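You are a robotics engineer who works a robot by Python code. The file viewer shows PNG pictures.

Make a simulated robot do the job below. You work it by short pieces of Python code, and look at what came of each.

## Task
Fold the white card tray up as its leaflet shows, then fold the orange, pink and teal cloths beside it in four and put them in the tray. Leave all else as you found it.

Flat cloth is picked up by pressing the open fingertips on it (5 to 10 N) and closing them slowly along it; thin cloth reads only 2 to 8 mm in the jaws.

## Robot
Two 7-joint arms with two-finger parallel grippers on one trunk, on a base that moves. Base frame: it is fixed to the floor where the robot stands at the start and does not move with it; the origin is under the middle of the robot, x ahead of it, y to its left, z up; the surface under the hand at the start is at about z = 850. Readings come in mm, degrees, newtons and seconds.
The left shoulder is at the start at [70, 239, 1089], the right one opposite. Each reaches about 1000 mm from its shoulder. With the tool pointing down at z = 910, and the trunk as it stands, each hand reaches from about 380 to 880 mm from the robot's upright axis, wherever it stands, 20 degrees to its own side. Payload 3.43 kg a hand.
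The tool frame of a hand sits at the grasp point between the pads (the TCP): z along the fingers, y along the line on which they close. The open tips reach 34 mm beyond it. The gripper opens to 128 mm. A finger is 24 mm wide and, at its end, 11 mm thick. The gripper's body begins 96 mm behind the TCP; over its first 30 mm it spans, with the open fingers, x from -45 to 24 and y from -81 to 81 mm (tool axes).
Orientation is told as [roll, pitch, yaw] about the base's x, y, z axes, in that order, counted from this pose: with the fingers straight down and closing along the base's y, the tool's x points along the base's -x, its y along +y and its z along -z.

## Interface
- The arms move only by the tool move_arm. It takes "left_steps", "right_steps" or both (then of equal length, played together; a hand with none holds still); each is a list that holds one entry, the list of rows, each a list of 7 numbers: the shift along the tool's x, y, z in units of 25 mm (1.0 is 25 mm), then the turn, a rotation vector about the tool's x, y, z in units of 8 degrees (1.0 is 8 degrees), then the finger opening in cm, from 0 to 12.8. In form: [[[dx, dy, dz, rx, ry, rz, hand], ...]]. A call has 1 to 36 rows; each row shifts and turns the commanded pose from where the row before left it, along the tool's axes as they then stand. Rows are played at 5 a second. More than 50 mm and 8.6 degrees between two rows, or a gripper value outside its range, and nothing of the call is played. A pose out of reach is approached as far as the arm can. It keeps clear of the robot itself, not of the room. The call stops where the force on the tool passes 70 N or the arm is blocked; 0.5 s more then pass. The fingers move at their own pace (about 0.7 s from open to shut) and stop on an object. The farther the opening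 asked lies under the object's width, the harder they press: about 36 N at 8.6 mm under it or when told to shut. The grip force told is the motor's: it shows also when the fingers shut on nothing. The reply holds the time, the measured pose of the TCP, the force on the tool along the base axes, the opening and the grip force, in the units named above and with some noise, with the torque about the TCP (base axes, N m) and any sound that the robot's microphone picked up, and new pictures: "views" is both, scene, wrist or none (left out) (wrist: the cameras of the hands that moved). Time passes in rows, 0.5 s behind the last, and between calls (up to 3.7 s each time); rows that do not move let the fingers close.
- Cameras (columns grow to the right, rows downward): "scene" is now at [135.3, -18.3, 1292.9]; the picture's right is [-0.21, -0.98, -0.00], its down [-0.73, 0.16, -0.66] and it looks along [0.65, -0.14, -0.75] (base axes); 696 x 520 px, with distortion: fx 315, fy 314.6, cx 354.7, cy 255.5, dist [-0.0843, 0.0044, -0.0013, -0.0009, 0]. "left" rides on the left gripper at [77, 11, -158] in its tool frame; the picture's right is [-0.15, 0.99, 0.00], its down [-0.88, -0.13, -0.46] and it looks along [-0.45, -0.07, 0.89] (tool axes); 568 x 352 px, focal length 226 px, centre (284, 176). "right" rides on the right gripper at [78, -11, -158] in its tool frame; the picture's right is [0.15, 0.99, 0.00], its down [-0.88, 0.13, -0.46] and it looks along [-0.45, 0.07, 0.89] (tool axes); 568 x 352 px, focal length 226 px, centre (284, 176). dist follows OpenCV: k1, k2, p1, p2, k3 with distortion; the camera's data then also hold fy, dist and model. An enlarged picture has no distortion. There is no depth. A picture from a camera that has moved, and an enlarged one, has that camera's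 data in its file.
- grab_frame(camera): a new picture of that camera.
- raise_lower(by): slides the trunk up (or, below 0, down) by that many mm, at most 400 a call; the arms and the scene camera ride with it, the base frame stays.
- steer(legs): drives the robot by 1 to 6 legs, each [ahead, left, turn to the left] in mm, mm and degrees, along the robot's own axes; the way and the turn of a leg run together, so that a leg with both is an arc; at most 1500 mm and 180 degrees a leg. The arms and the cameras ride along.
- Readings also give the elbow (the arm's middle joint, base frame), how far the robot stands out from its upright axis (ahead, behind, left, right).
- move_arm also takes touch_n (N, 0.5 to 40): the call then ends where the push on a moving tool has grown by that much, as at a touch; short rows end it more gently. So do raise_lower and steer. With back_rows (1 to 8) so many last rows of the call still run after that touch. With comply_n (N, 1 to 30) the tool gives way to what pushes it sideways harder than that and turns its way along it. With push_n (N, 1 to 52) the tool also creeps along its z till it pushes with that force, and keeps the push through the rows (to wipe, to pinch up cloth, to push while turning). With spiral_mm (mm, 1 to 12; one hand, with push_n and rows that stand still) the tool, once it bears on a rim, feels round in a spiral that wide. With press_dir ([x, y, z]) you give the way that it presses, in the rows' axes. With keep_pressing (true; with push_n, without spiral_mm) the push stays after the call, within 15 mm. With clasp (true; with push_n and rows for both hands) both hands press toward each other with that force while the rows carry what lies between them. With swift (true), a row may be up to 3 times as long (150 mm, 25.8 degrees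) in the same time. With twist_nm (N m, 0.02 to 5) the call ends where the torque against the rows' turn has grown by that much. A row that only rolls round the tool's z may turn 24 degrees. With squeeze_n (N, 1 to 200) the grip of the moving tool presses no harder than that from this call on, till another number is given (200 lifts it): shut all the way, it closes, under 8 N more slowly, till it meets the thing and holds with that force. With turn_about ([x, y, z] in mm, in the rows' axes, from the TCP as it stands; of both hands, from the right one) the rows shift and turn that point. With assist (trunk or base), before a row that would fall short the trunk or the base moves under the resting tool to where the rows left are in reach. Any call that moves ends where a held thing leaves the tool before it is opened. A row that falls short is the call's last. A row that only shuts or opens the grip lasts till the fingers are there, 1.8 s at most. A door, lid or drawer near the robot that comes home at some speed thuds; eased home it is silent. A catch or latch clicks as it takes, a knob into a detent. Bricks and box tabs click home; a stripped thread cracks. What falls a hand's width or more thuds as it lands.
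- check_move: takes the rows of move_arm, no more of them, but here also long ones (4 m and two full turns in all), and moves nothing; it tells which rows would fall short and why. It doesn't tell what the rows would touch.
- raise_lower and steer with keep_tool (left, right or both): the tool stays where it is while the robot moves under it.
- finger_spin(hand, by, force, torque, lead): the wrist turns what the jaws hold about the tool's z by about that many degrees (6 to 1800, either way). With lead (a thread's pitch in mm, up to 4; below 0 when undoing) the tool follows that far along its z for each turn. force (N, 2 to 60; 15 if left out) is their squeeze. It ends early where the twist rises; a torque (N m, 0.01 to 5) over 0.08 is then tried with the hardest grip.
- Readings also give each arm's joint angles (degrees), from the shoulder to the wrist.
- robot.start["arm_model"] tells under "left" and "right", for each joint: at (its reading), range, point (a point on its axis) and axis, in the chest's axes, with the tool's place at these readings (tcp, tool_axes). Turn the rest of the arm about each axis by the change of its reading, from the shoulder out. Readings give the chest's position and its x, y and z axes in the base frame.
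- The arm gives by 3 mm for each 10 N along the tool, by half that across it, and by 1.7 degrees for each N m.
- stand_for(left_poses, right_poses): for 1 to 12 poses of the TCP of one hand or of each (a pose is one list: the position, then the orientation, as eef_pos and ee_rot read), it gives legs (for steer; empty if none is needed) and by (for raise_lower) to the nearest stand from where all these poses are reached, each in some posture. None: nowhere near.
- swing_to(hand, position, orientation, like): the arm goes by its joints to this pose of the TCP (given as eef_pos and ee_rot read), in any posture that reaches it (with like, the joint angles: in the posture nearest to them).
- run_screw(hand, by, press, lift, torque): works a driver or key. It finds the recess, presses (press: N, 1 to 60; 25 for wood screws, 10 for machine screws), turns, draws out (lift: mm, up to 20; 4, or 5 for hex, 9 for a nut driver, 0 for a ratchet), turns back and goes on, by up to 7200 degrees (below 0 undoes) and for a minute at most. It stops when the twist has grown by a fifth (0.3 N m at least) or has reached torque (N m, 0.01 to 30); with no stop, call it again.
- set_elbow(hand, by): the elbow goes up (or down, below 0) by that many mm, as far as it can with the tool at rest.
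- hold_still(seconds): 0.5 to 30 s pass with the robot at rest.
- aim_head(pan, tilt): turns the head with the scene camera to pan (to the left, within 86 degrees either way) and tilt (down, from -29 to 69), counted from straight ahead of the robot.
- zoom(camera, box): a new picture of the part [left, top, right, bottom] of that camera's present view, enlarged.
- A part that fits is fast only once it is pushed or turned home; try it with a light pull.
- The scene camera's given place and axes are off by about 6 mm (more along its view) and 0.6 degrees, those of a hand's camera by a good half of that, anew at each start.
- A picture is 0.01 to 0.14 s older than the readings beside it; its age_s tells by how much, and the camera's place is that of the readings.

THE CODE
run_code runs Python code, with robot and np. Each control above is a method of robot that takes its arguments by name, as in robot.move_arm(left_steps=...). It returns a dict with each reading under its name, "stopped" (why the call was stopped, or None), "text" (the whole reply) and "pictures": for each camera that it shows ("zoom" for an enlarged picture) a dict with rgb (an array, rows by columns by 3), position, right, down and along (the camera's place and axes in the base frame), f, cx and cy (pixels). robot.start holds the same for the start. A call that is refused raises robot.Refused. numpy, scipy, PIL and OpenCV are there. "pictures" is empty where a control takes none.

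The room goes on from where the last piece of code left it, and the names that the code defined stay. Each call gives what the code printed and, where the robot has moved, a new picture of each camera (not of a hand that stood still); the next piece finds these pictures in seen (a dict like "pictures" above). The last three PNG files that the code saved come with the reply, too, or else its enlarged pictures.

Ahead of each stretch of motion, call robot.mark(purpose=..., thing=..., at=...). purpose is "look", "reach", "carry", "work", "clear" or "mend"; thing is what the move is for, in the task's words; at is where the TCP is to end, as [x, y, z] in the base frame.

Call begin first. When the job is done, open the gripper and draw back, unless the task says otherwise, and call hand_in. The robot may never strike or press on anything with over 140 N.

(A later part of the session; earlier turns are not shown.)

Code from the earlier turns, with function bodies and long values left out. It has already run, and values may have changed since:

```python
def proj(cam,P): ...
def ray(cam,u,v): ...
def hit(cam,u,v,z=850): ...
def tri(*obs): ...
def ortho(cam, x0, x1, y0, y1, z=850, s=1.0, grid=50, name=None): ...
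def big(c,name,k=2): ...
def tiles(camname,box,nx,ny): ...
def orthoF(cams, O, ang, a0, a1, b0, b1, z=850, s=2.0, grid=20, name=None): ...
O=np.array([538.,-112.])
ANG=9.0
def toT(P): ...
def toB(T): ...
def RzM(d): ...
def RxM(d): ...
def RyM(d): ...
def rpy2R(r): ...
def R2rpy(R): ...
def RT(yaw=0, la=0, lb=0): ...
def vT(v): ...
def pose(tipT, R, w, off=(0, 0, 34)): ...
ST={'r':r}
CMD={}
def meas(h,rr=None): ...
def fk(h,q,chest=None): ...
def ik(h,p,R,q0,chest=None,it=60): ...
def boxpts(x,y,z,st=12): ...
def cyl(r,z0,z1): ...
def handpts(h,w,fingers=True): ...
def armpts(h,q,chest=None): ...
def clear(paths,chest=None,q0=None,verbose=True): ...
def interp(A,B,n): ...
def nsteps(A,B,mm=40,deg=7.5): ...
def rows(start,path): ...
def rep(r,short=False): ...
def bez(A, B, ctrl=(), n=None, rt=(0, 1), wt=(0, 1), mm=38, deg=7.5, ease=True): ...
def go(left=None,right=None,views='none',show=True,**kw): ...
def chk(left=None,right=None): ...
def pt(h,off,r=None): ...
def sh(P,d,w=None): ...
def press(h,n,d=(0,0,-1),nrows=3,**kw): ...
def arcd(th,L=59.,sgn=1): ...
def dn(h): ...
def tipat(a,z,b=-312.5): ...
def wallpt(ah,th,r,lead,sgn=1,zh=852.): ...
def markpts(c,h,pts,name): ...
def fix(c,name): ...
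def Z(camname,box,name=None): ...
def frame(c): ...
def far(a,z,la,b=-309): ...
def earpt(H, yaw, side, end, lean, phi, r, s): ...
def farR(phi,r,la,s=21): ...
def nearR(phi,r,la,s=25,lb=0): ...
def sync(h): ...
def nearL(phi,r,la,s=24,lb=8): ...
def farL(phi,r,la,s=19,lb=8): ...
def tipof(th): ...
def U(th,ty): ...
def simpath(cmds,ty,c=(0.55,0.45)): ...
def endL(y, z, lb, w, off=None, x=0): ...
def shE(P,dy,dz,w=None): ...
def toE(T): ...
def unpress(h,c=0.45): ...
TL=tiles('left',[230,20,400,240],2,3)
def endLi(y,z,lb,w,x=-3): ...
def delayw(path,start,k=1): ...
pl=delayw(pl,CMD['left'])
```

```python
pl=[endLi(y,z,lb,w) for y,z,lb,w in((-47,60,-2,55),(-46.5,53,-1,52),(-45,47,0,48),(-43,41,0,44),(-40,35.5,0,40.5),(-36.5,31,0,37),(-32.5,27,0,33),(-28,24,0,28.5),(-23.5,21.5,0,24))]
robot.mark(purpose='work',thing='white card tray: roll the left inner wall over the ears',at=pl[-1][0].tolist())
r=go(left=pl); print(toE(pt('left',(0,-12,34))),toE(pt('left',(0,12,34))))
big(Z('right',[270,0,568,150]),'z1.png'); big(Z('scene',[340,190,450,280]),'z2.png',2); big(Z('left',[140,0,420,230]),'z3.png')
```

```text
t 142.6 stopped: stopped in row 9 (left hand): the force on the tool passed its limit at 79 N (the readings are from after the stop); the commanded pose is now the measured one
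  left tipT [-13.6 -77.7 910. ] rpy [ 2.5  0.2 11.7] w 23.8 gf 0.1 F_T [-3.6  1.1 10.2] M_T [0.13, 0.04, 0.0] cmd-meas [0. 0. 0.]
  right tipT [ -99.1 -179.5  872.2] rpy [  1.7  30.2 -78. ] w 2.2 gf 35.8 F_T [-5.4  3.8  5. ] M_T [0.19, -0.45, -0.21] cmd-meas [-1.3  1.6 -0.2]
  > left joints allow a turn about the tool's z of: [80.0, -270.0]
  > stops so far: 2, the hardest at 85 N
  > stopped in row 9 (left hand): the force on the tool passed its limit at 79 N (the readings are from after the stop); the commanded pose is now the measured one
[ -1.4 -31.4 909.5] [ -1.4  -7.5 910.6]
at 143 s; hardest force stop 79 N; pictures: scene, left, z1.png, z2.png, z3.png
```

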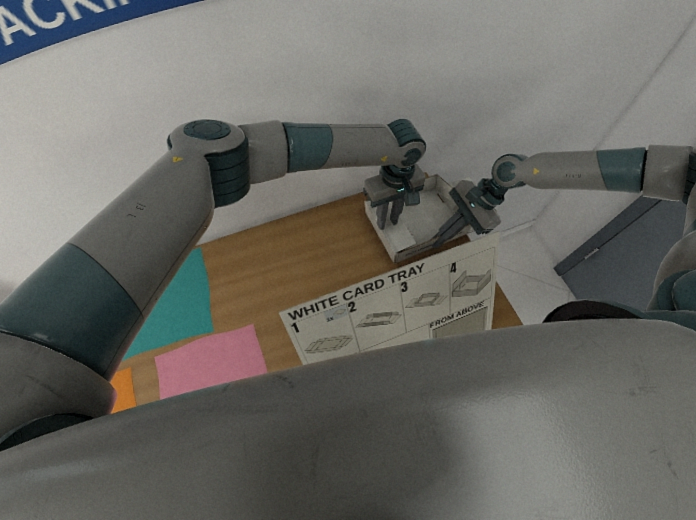

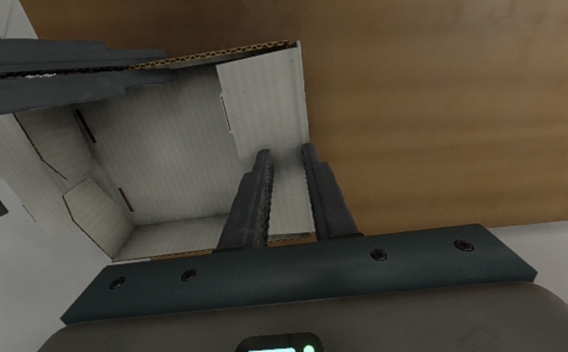

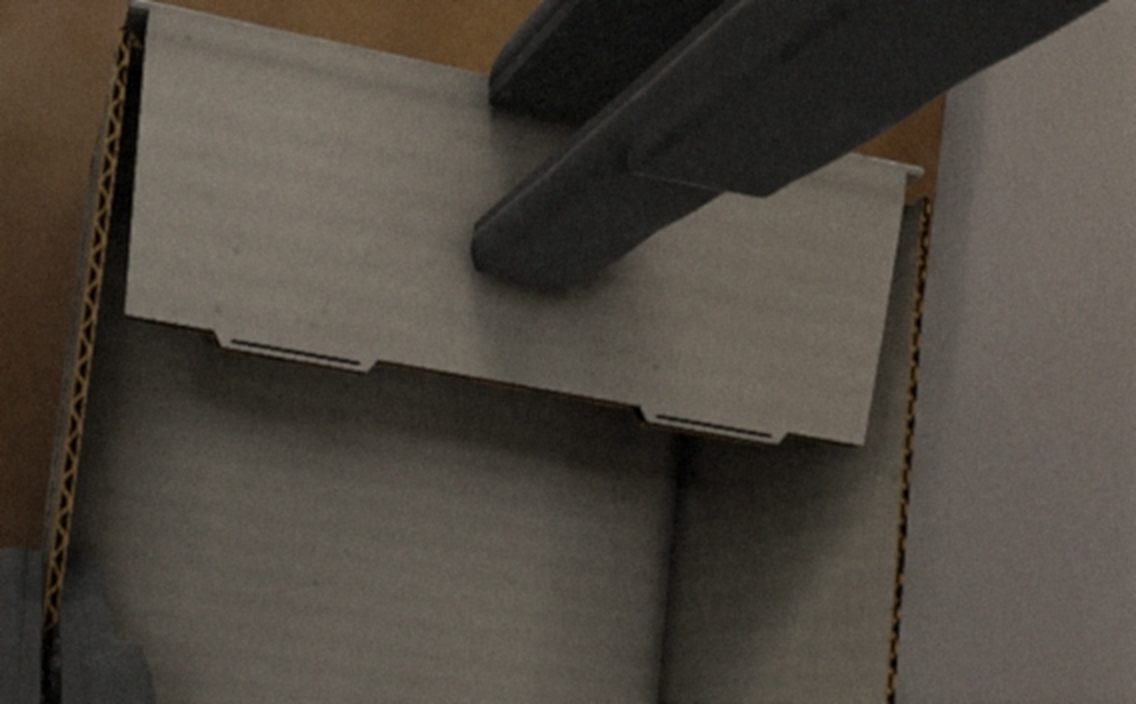

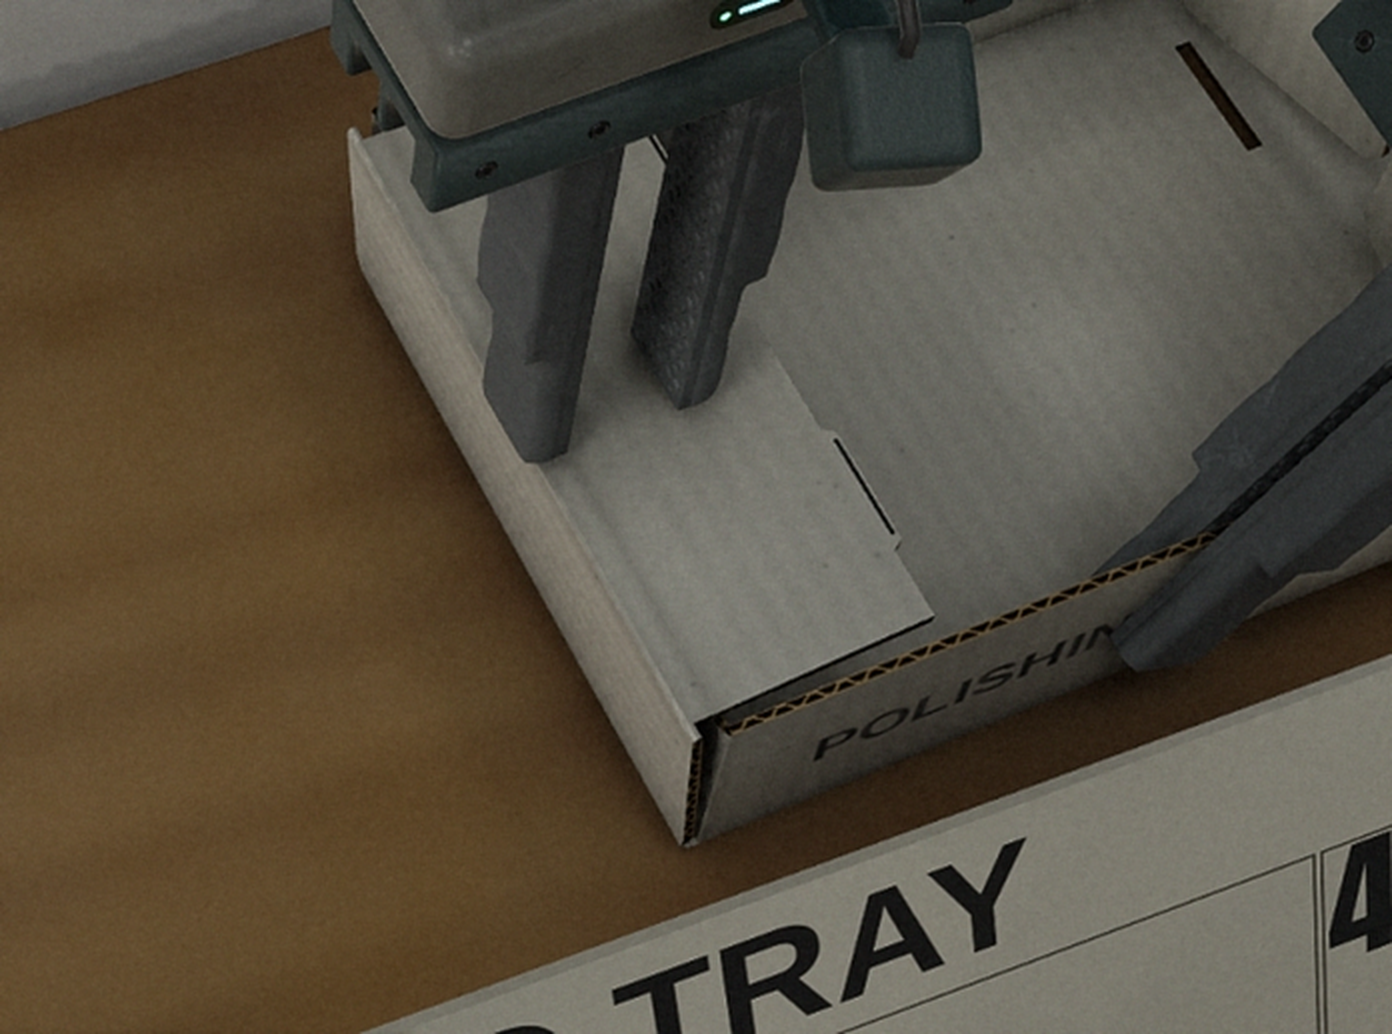

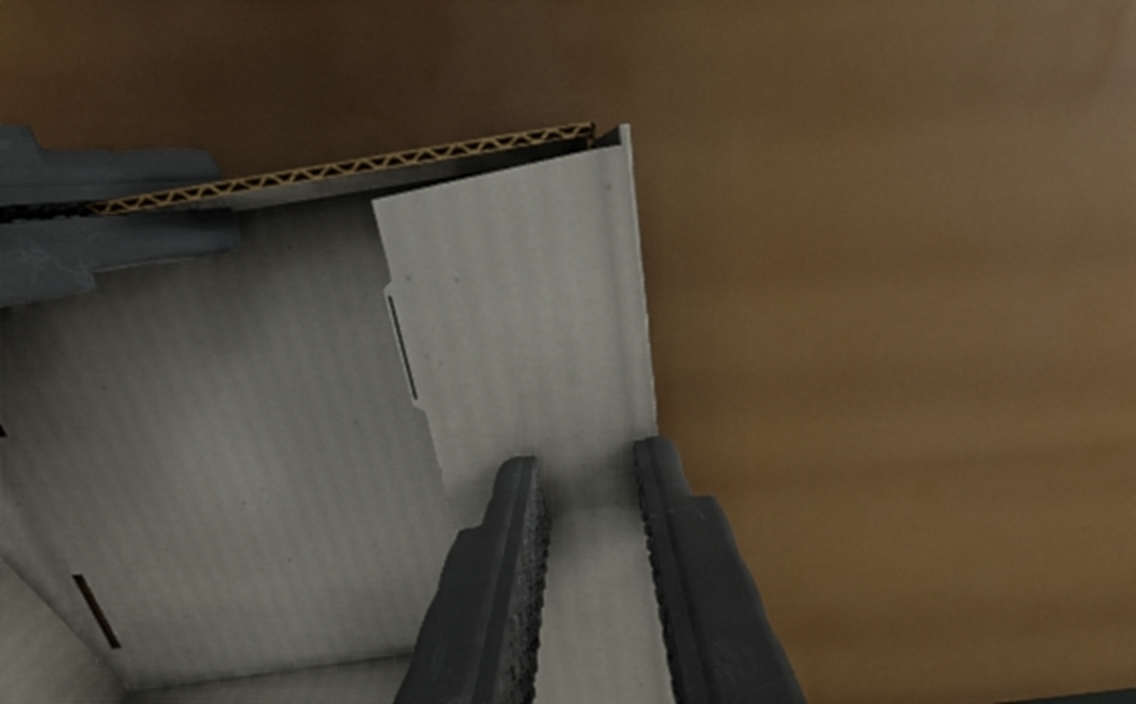

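```python
CMD['left']=(CMD['left'][0],CMD['left'][1],24.)
pl=[endLi(-32,60,-5,24,x=-2),endLi(-33,62.5,-8,24),endLi(-36,62.5,-8,34),endLi(-39,62.5,-7,46),endLi(-41.5,62.5,-6,58),endLi(-42,62,-4,58)]
clear({'left':pl})
robot.mark(purpose='mend',thing='white card tray: outer finger off the left rim',at=pl[-1][0].tolist())
r=go(left=pl); print(toE(pt('left',(0,-29,34))),toE(pt('left',(0,29,34))))
big(Z('scene',[340,190,450,280]),'z2.png',2); big(Z('left',[140,0,420,230]),'z3.png')
```

```text
{'left ik': (0, 5), 'left hand-leaf': (82, 4), 'left arm-leaf': (152, 1), 'left wall': (120, 0), 'left table': (62, 0), 'right ik': (0, 0), 'right hand-leaf': (30, 0), 'right arm-leaf': (97, 0), 'right wall': (175, 0), 'right table': (16, 0), 'hands': (42, 2)}
left q [  72.5  -13.  -104.8   64.9 -101.3   77.3  -86.5] elbow T [ -42.9  230.8 1288.9]
t 144.4 stopped: None
  left tipT [-15.2 -70.1 915.8] rpy [ 3.  -0.1 11.8] w 57.5 gf 0.0 F_T [0.3 0.1 1.3] M_T [-0.01, 0.09, -0.01] cmd-meas [-0.4 -1.9  1.1]
  right tipT [ -99.8 -179.1  872.2] rpy [  1.9  30.1 -78. ] w 1.9 gf 36.1 F_T [-4.1  0.4  2.6] M_T [0.05, -0.42, -0.18] cmd-meas [-0.5  1.2 -0.2]
  > left joints allow a turn about the tool's z of: [80.0, -270.0]
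  > stops so far: 2, the hardest at 85 N
[ -2.5 -40.8 914.3] [ -2.6  17.1 917.4]
at 144 s; pictures: scene, left, z2.png, z3.png
```

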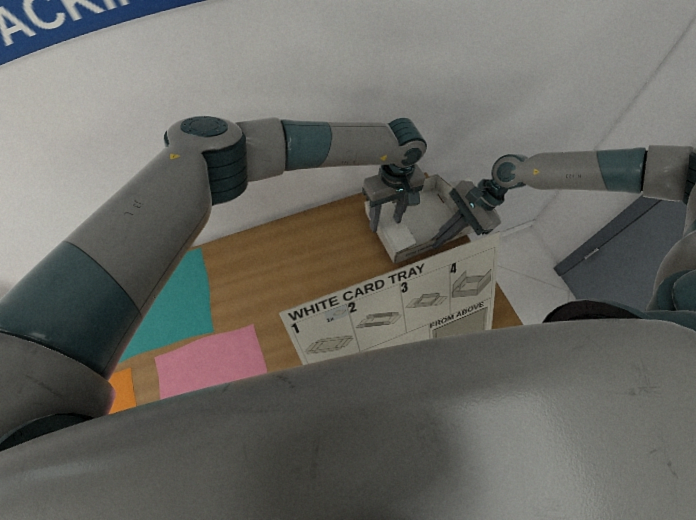

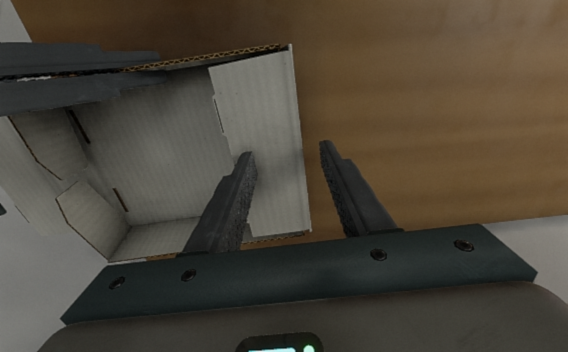

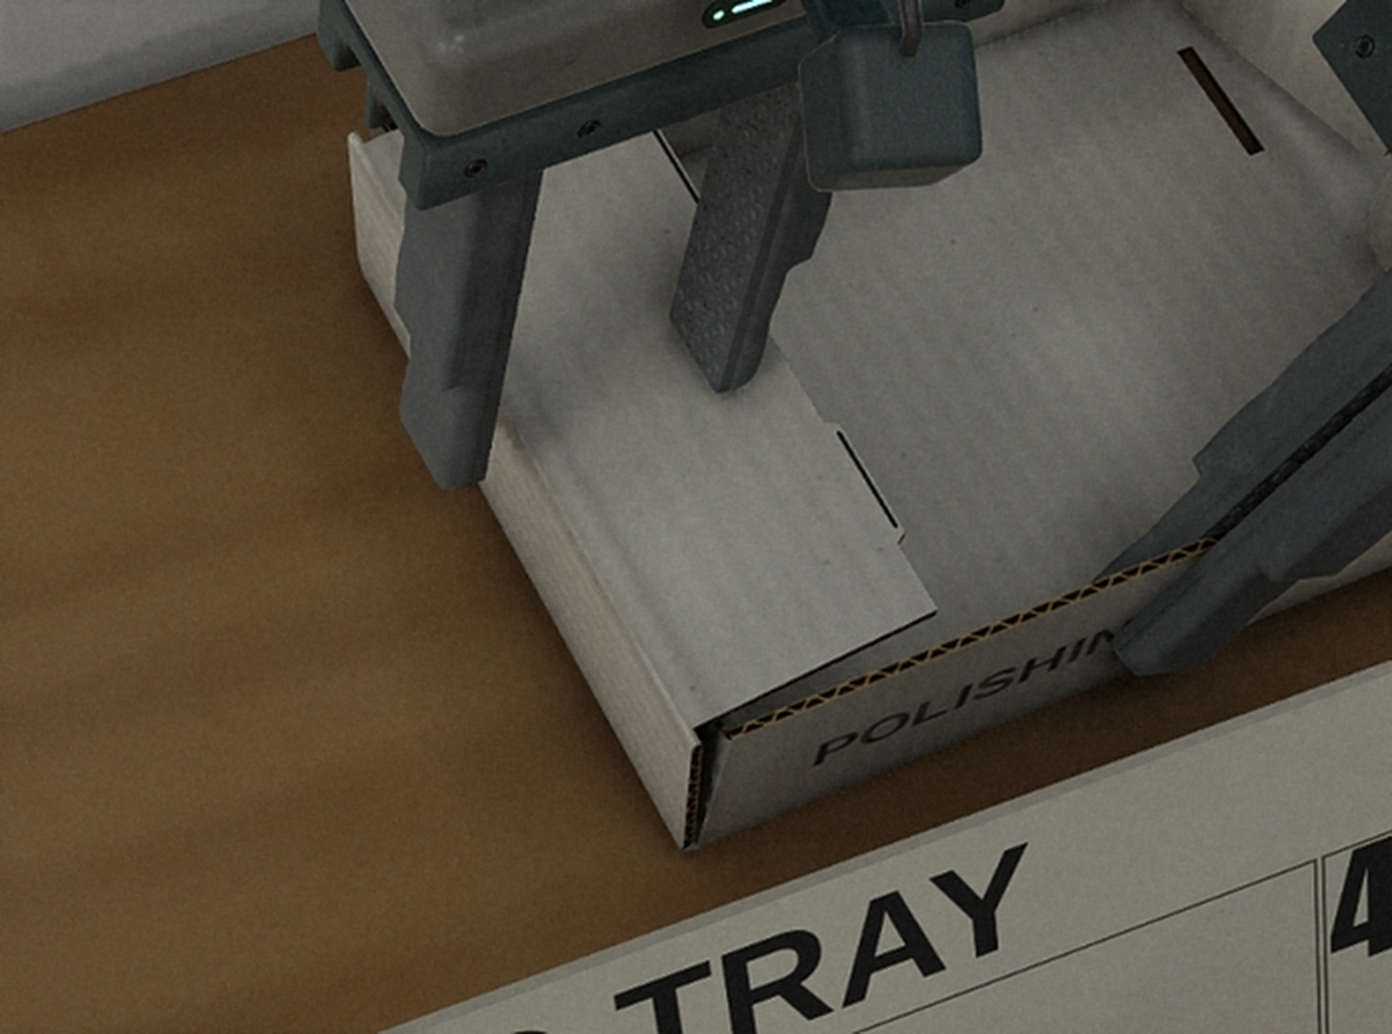

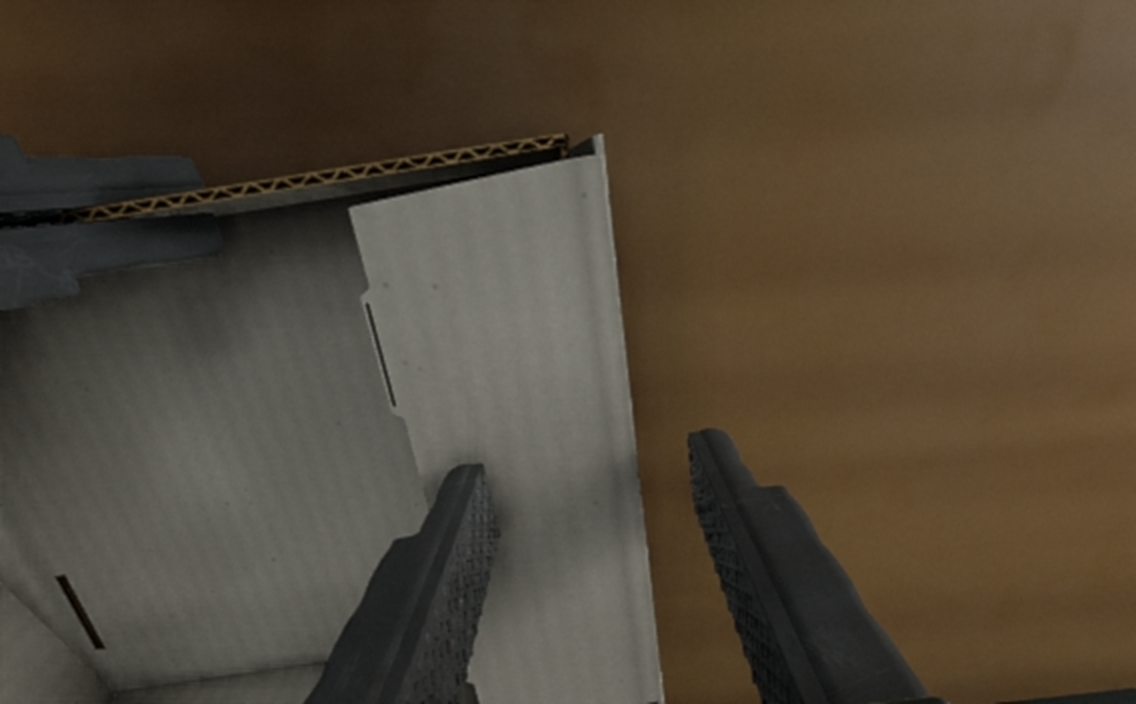

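```python
pl=[endLi(-42,60.5,2,58),endLi(-42,59,7,58),endLi(-42,58,11,58),endLi(-43,57,11,52),endLi(-44,56,10,47),endLi(-44.5,55,9,44),endLi(-44.5,55,9,44)]
robot.mark(purpose='work',thing='white card tray: roll the left inner wall over the ears',at=pl[-1][0].tolist())
r=go(left=pl,touch_n=15); w=meas('left')[2]; print(toE(pt('left',(0,-w/2,34))),toE(pt('left',(0,w/2,34))))
big(Z('scene',[340,190,450,280]),'z2.png',2); big(Z('left',[140,0,420,230]),'z3.png')
```

```text
t 146.0 stopped: None
  left tipT [-14.8 -79.8 902.4] rpy [-10.2   0.3  11.6] w 44.8 gf 1.1 F_T [-0.2  1.1  1.6] M_T [-0.06, 0.02, 0.01] cmd-meas [-0.2 -2.   2.2]
  right tipT [ -99.7 -179.2  872.2] rpy [  1.9  30.1 -78. ] w 1.9 gf 35.9 F_T [-4.2  0.7  2.8] M_T [-0.03, -0.44, -0.19] cmd-meas [-0.6  1.3 -0.2]
  > left joints allow a turn about the tool's z of: [90.0, -280.0]
  > stops so far: 2, the hardest at 85 N
[ -2.7 -43.5 906.4] [ -2.6   0.6 898.5]
at 146 s; pictures: scene, left, z2.png, z3.png
```

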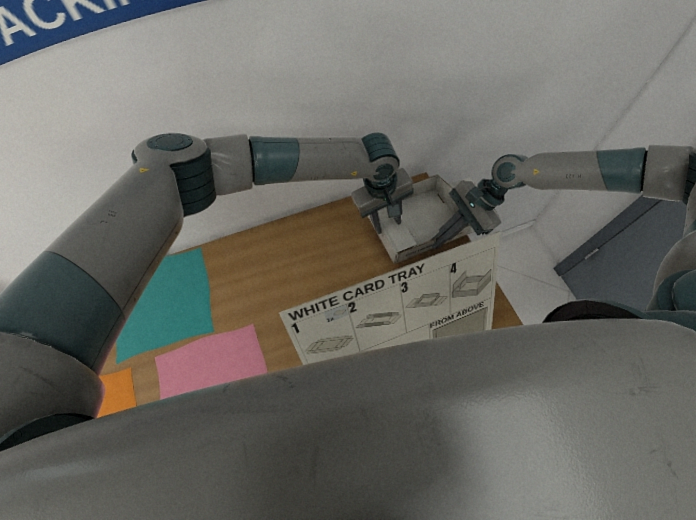

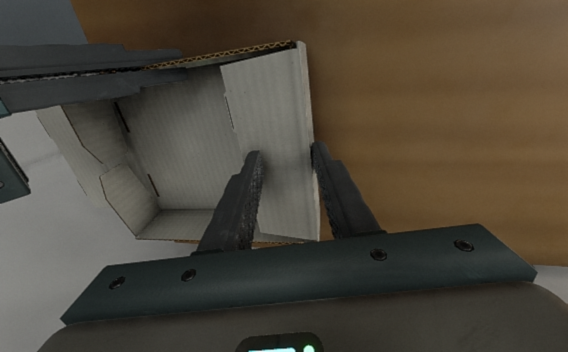

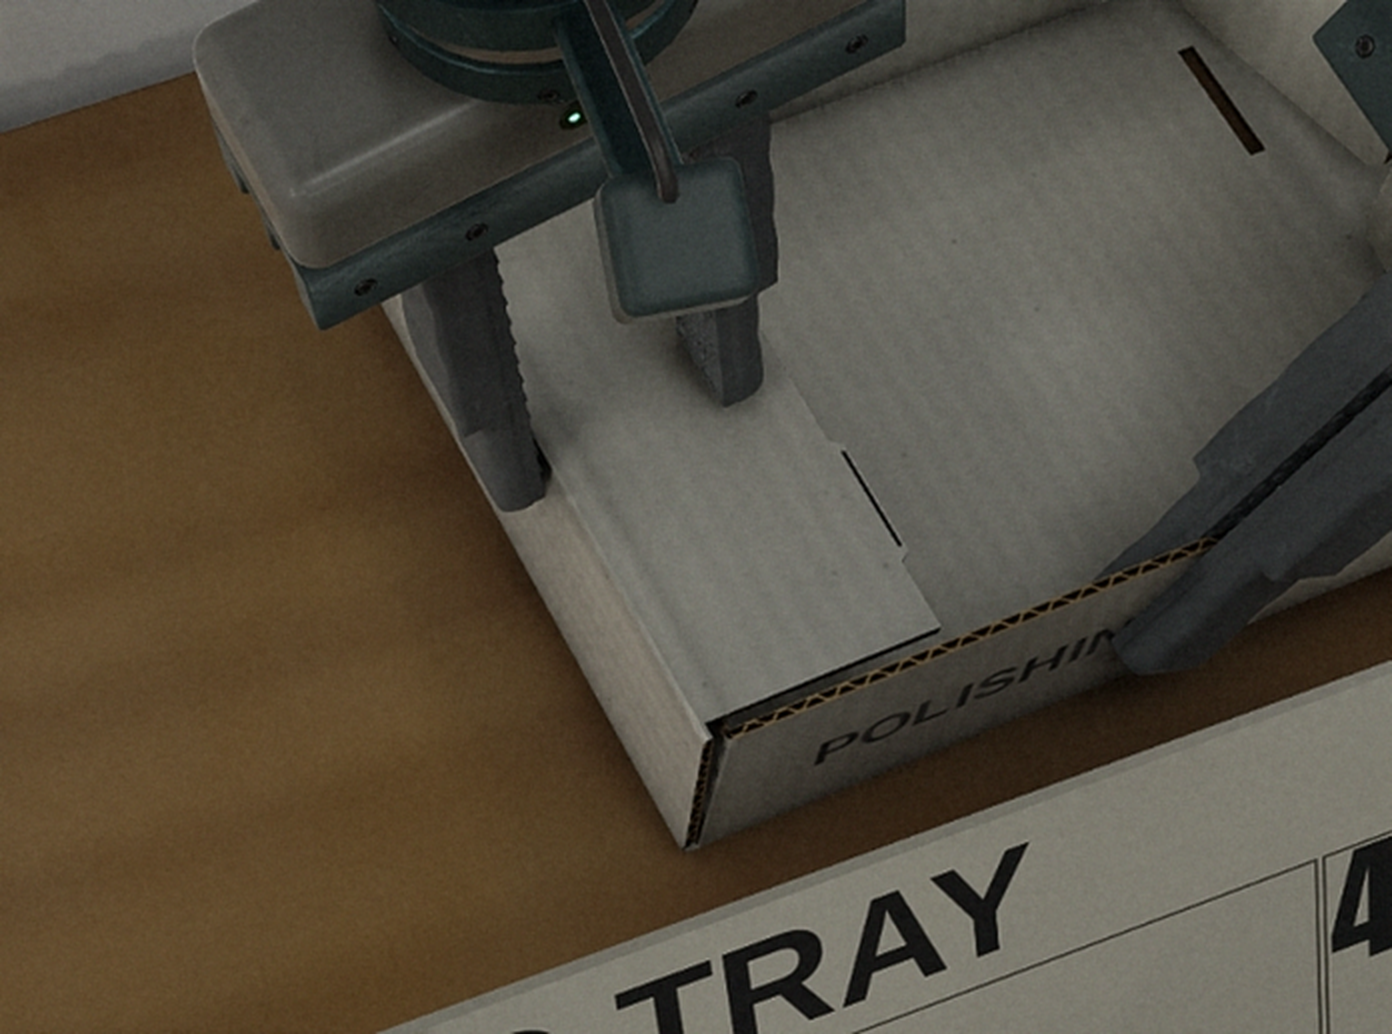

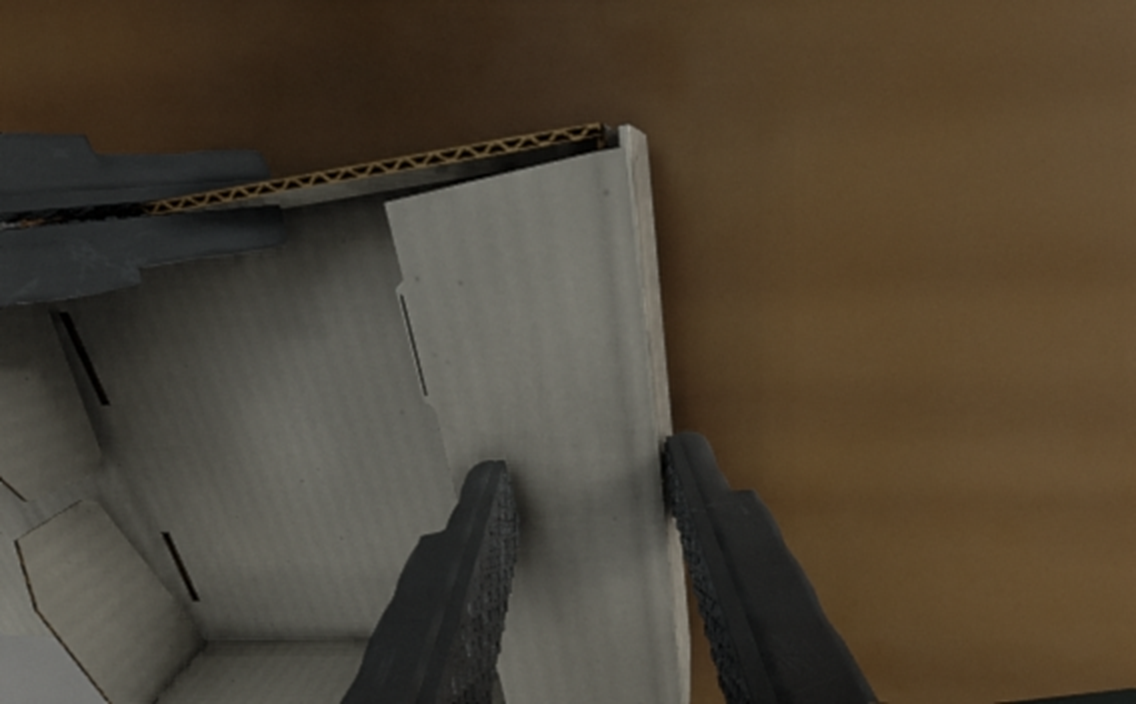

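```python
sync('left'); CMD['left']=(CMD['left'][0],CMD['left'][1],44.)
pl=[endLi(y,z,lb,w) for y,z,lb,w in((-43.5,49,8.5,44),(-42.5,44.5,7,44),(-41,40,5.5,41),(-39,36,4,41),(-36.5,32,3,37),(-33.5,28.5,2,34),(-30.5,25.5,1,31),(-27,23,0,28),(-23.5,21.5,0,24),(-20.5,20.5,0,21))]
robot.mark(purpose='work',thing='white card tray: roll the left inner wall over the ears',at=pl[-1][0].tolist())
r=go(left=pl,touch_n=18); w=meas('left')[2]; print(toE(pt('left',(0,-w/2,34))),toE(pt('left',(0,w/2,34))))
big(Z('right',[270,0,568,150]),'z1.png');big(Z('scene',[340,190,450,280]),'z2.png',2); big(Z('left',[140,0,420,230]),'z3.png')
```

```text
t 148.3 stopped: None
  left tipT [-15.  -70.7 877.4] rpy [-0.1  0.  11.5] w 21.6 gf 5.0 F_T [ 0.3 -2.9  8.7] M_T [-0.11, -0.06, -0.05] cmd-meas [-0.7  2.3 -3.9]
  right tipT [ -99.7 -179.3  872.2] rpy [  2.   30.2 -78. ] w 1.9 gf 35.7 F_T [-3.6  0.8  3.8] M_T [0.32, -0.43, -0.08] cmd-meas [-0.5  1.4 -0.2]
  > left joints allow a turn about the tool's z of: [80.0, -280.0]
  > stops so far: 2, the hardest at 85 N
[ -2.5 -23.2 877.4] [ -2.4  -1.6 877.4]
at 148 s; pictures: scene, left, z1.png, z2.png, z3.png
```

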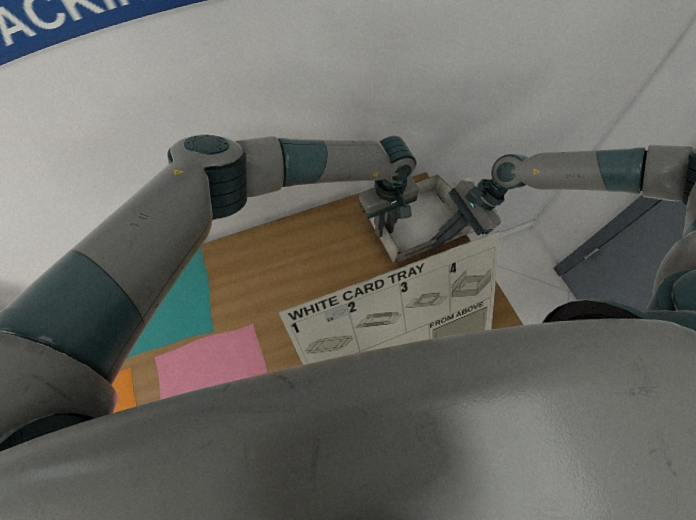

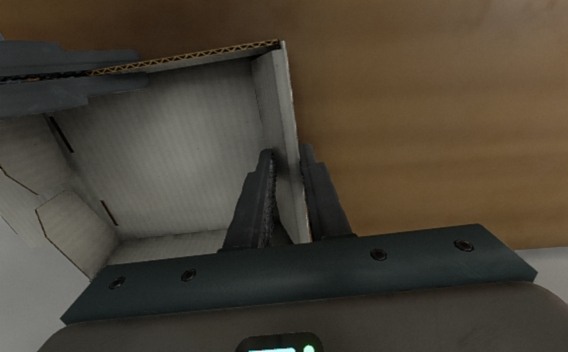

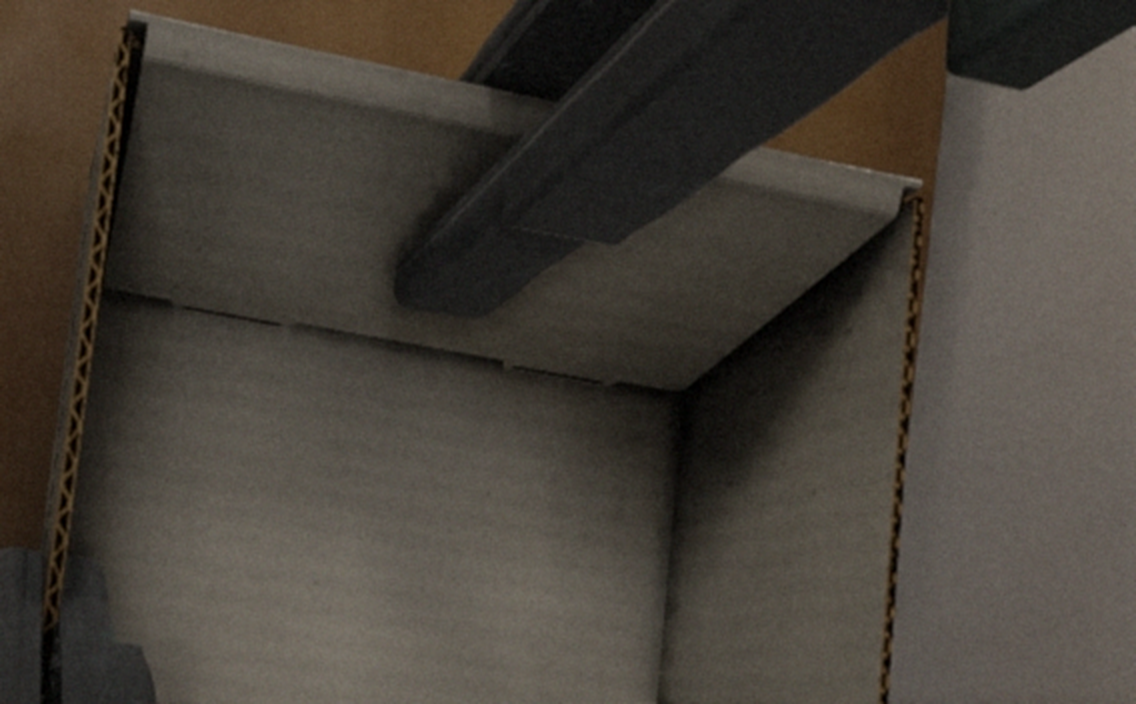

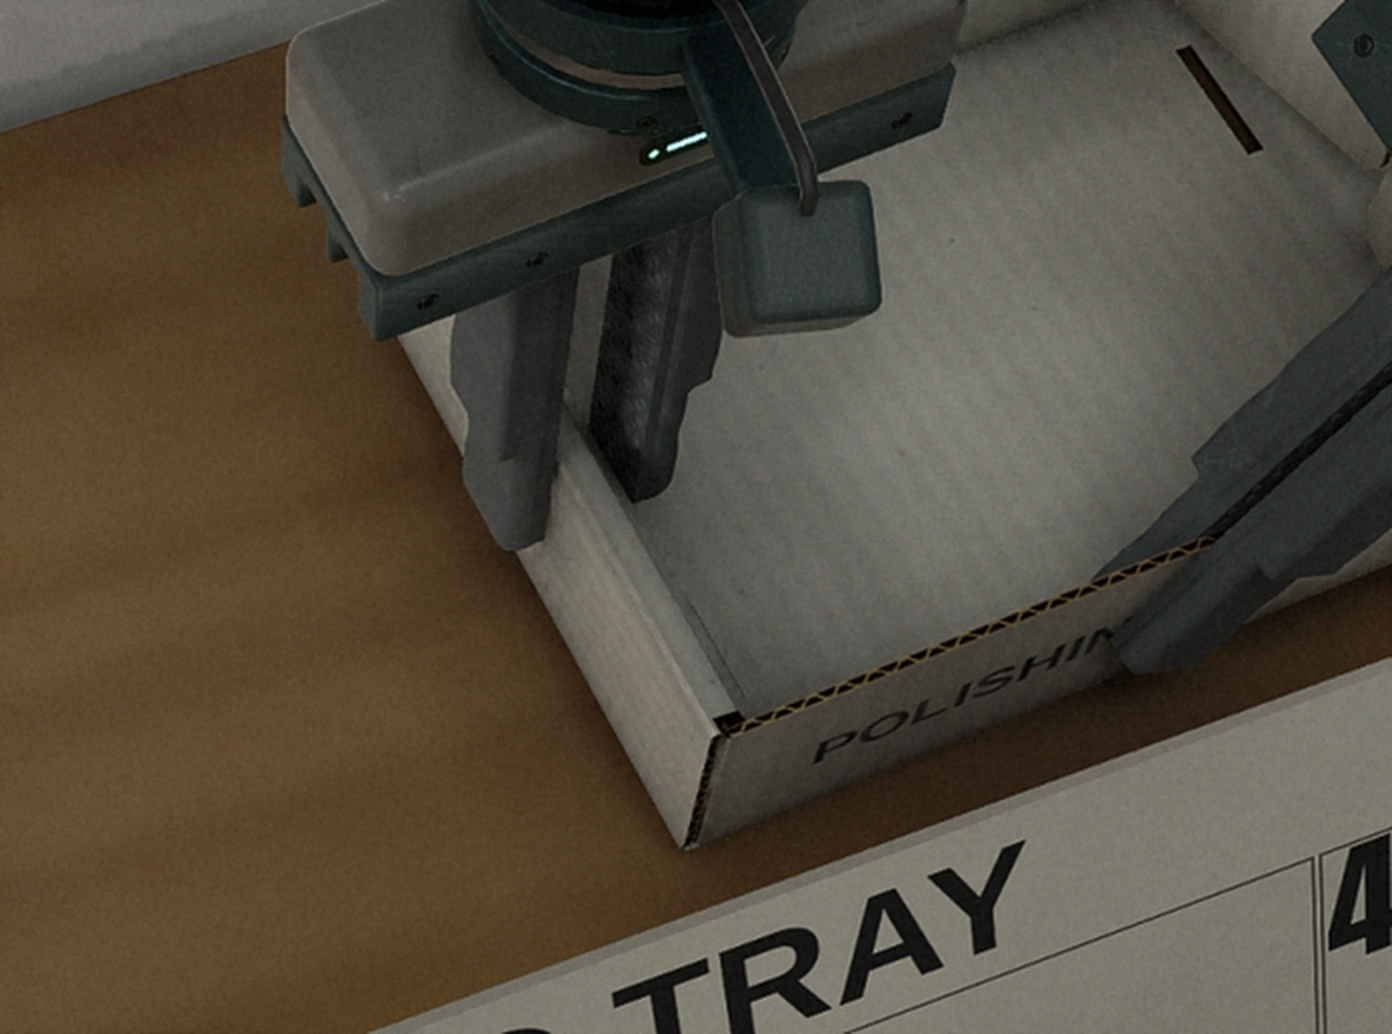

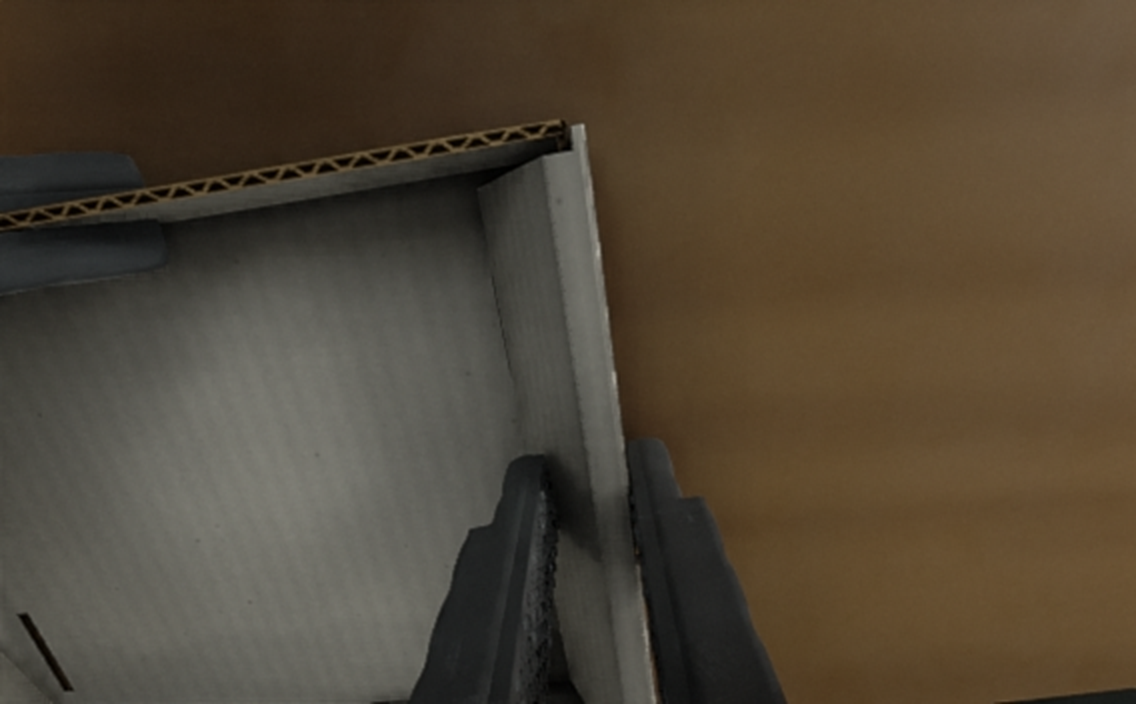

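```python
import inspect
c1=Z('scene',[340,190,450,280]); c2=Z('left',[140,0,420,230]); c3=Z('right',[270,0,568,150])
print(ST['r']['text'][:1500])
```

```text
clock: 148.3
left_eef_pos: [534.2, -184.1, 911.4]
left_ee_rot: [-0.1, 0.0, 11.5]
left_wrist_force: [0.7, -2.8, 8.7]
left_moment: [-0.1, -0.08, -0.05]
left_gripper_width: 21.6
left_gripper_force: 5.0
left_joint angles: [69.2, -10.9, -106.0, 65.6, -104.6, 71.0, -86.6]
left_elbow: [455.0, 128.0, 1265.0]
right_eef_pos: [470.0, -321.6, 901.6]
right_ee_rot: [2.0, 30.2, -78.0]
right_wrist_force: [-3.7, 0.2, 3.8]
right_moment: [0.38, -0.38, -0.08]
right_gripper_width: 1.9
right_gripper_force: 35.7
right_joint angles: [60.9, 62.4, -101.3, 98.2, -75.5, 43.5, -81.6]
right_elbow: [265.0, -604.0, 1305.0]
left joints allow a turn about the tool's z of: [80.0, -280.0]
trunk travel left (down, up): [-902.0, 38.0]
robot x, y, heading: [2.0, 1.0, -0.0]
stands out: [580.0, 300.0, 310.0, 680.0]
chest position: [4.3, -3.4, 1420.6]
chest axes: [[1.0, -0.0002, -0.003], [0.0002, 1.0, 0.0023], [0.003, -0.0023, 1.0]]
head pan, tilt: [-11.9, 62.1]
stops so far: 2, the hardest at 85 N
at 148 s; pictures: 413_zoom.png, 414_zoom.png, 415_zoom.png
```

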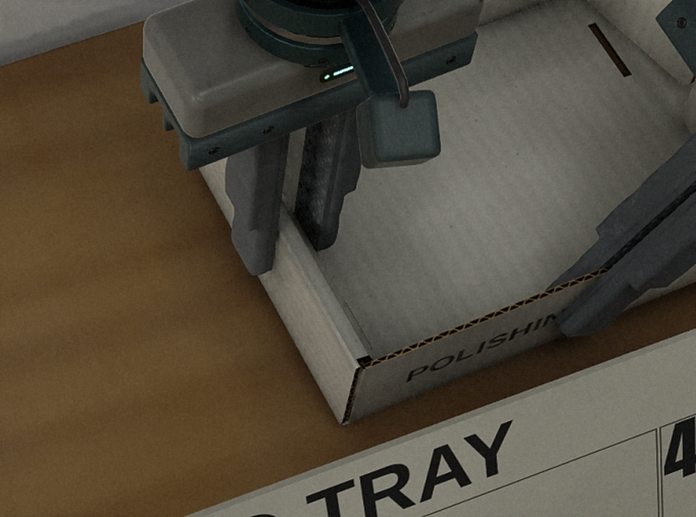

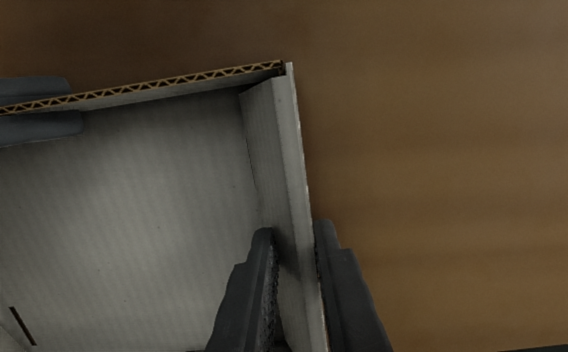

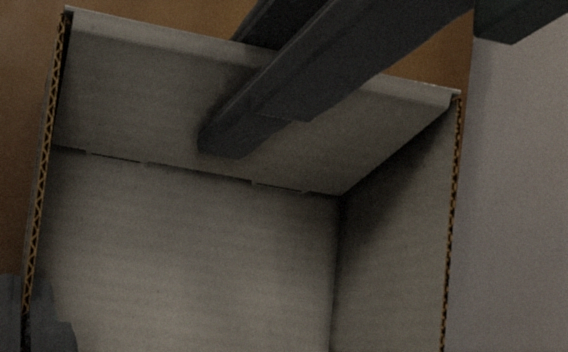

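```python
print(toE(toT(CMD['left'][0]+CMD['left'][1]@np.array([0,10.5,34]))), toE(pt('left',(0,10.8,34))))
path=[endL(0.0,877.5,0,21,x=-3),endL(0,880,0,18,x=-3),endL(0,881.5,0,15,x=-3),endL(0,882,0,12,x=-3),endL(0,882,0,9,x=-3),endL(0,882,0,9,x=-3)]
robot.mark(purpose='work',thing='white card tray: press the left inner wall out against the ears',at=path[-1][0].tolist())
r=go(left=path,squeeze_n=20)
c1=Z('scene',[340,190,450,280]); c2=Z('left',[140,0,420,230]); c3=Z('right',[270,0,568,150])
```

```text
[ -3.    0.5 873.5] [ -2.4  -1.6 877.4]
t 149.6 stopped: None
  left tipT [-16.  -65.7 880.8] rpy [-0.5 -0.2 11.6] w 19.4 gf 19.3 F_T [ 0.1 -4.8 -3.7] M_T [-0.33, -0.18, 0.11] cmd-meas [0.1 2.5 1.2]
  right tipT [ -99.4 -176.4  873.5] rpy [  2.   30.9 -77.6] w 1.9 gf 35.8 F_T [-2.9  5.7  4.4] M_T [0.14, -0.45, 0.0] cmd-meas [-0.9 -1.1 -1.3]
  > left joints allow a turn about the tool's z of: [80.0, -280.0]
  > stops so far: 2, the hardest at 85 N
at 150 s; pictures: scene, left, 417_zoom.png, 418_zoom.png, 419_zoom.png
```

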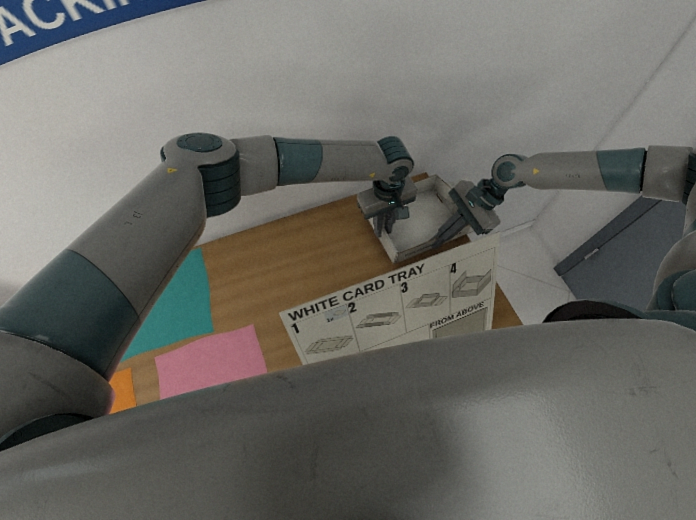

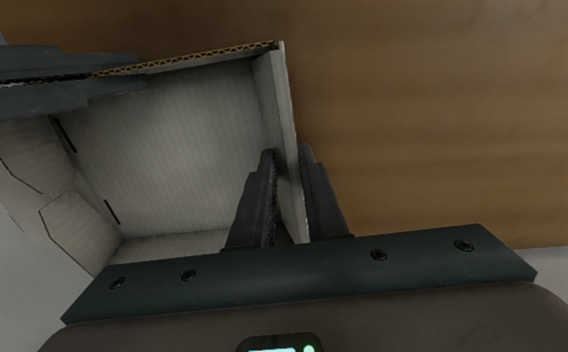

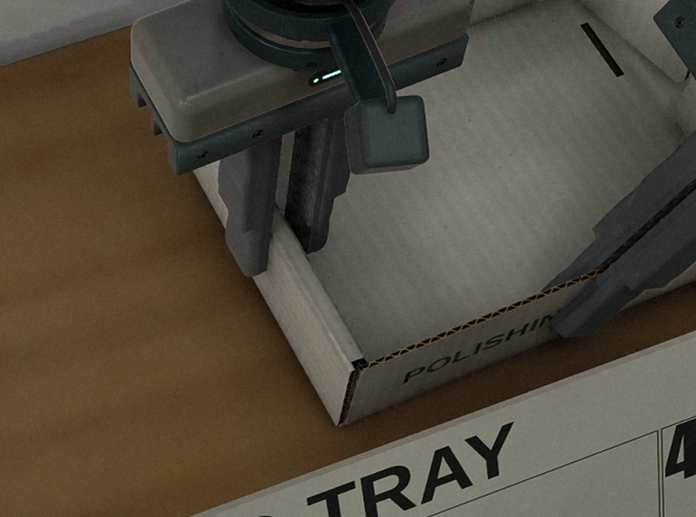

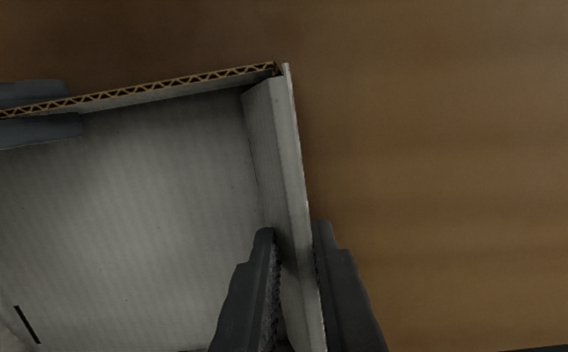

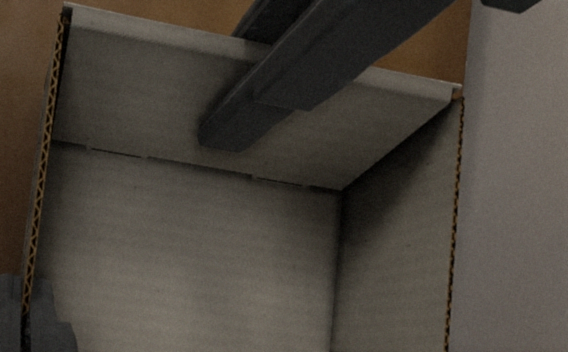

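```python
c3=Z('right',[290,45,400,105]); c2=Z('left',[235,25,315,85]); c1=Z('scene',[385,235,415,260])
```

```text
at 150 s; pictures: 421_zoom.png, 422_zoom.png, 423_zoom.png
```

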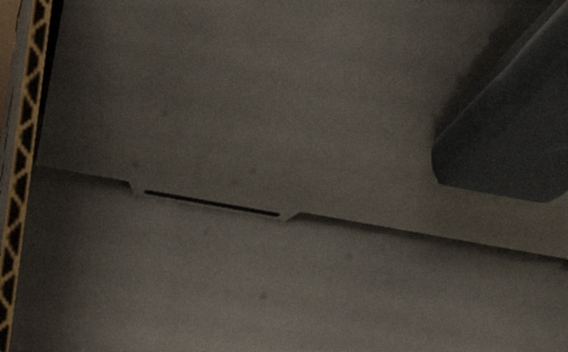

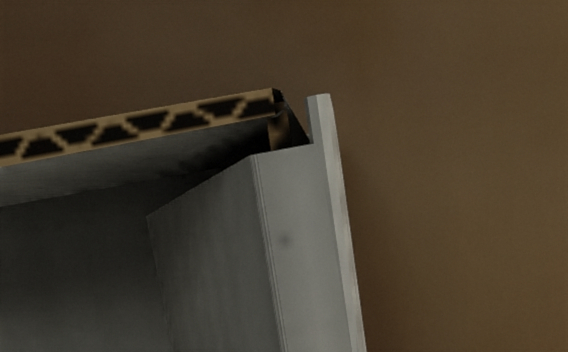

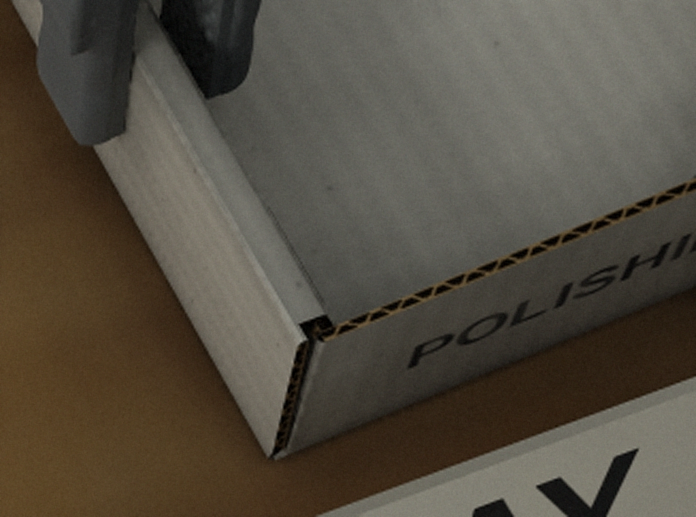

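```python
for uv in [(145,192),(280,214),(130,182),(135,195),(285,222),(300,213),(40,168),(560,258)]:
    print(uv,toE(toT(hit(c3,*uv,853))),toE(toT(hit(c3,*uv,855))))
print('cam',toE(toT(c3['position'])))
print('left cam',toE(toT(c2['position'])))
for uv,z in [((147,217),855),((147,217),858),((251,155),910),((312,145),910),((308,96),910),((329,95),910),((272,90),910),((283,90),910)]:
    print(uv,z,toE(toT(hit(c2,*uv,z))))
print(toE(pt('left',(0,9.7,34))),toE(pt('left',(0,-9.7,34))))
c4=Z('right',[400,0,520,110])
```

```text
(145, 192) [-61.8 -22.4 853. ] [-62.2 -23.5 855. ]
(280, 214) [-33.3 -22.  853. ] [-34.  -23.1 855. ]
(130, 182) [-65.1 -20.8 853. ] [-65.5 -22.  855. ]
(135, 195) [-63.8 -23.4 853. ] [-64.2 -24.4 855. ]
(285, 222) [-32.1 -23.5 853. ] [-32.8 -24.6 855. ]
(300, 213) [-29.1 -21.1 853. ] [-29.8 -22.2 855. ]
(40, 168) [-83.7 -21.2 853. ] [-83.9 -22.3 855. ]
(560, 258) [ 28.1 -20.9 853. ] [ 26.9 -22.  855. ]
cam [-108.  -145.8 1078.1]
left cam [ -82.3    4.3 1073. ]
(147, 217) 855 [-85.6 -26.8 855. ]
(147, 217) 858 [-85.5 -26.3 858. ]
(251, 155) 910 [-88.9  -6.5 910. ]
(312, 145) 910 [-88.8   0.1 910. ]
(308, 96) 910 [-93.3   0.4 910. ]
(329, 95) 910 [-93.1   2.6 910. ]
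(272, 90) 910 [-94.5  -3.3 910. ]
(283, 90) 910 [-94.3  -2.1 910. ]
[ -3.1   2.4 880.7] [ -3.2 -17.  880.9]
at 150 s; pictures: 424_zoom.png
```

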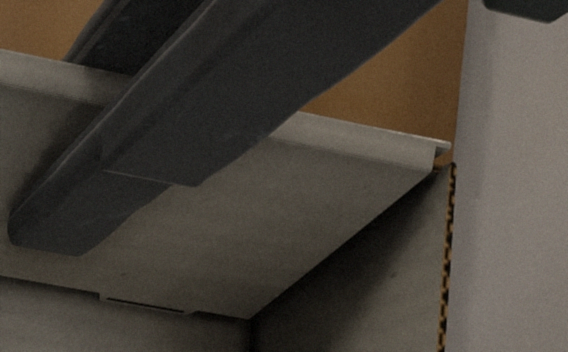

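```python
P=CMD['left']; P=shE(P,-0.7,-0.5,w=2)
robot.mark(purpose='work',thing='white card tray: press the left inner wall out against the ears',at=P[0].tolist())
r=go(left=[P,P,P,P],squeeze_n=36)
c2=Z('left',[140,0,420,230]); c3=Z('right',[270,0,568,150])
```

```text
t 150.6 stopped: None
  left tipT [-15.7 -65.  880.5] rpy [-1.   0.  11.6] w 17.6 gf 36.3 F_T [-0.1 -3.  -1.2] M_T [-0.53, -0.13, 0.03] cmd-meas [-0.2  0.9  1. ]
  right tipT [ -99.3 -176.5  873.2] rpy [  2.   30.8 -77.6] w 1.9 gf 35.7 F_T [-2.9  5.3  4.2] M_T [0.06, -0.47, -0.04] cmd-meas [-1.  -1.1 -1. ]
  > left joints allow a turn about the tool's z of: [80.0, -280.0]
  > stops so far: 2, the hardest at 85 N
at 151 s; pictures: scene, 426_zoom.png, 427_zoom.png
```

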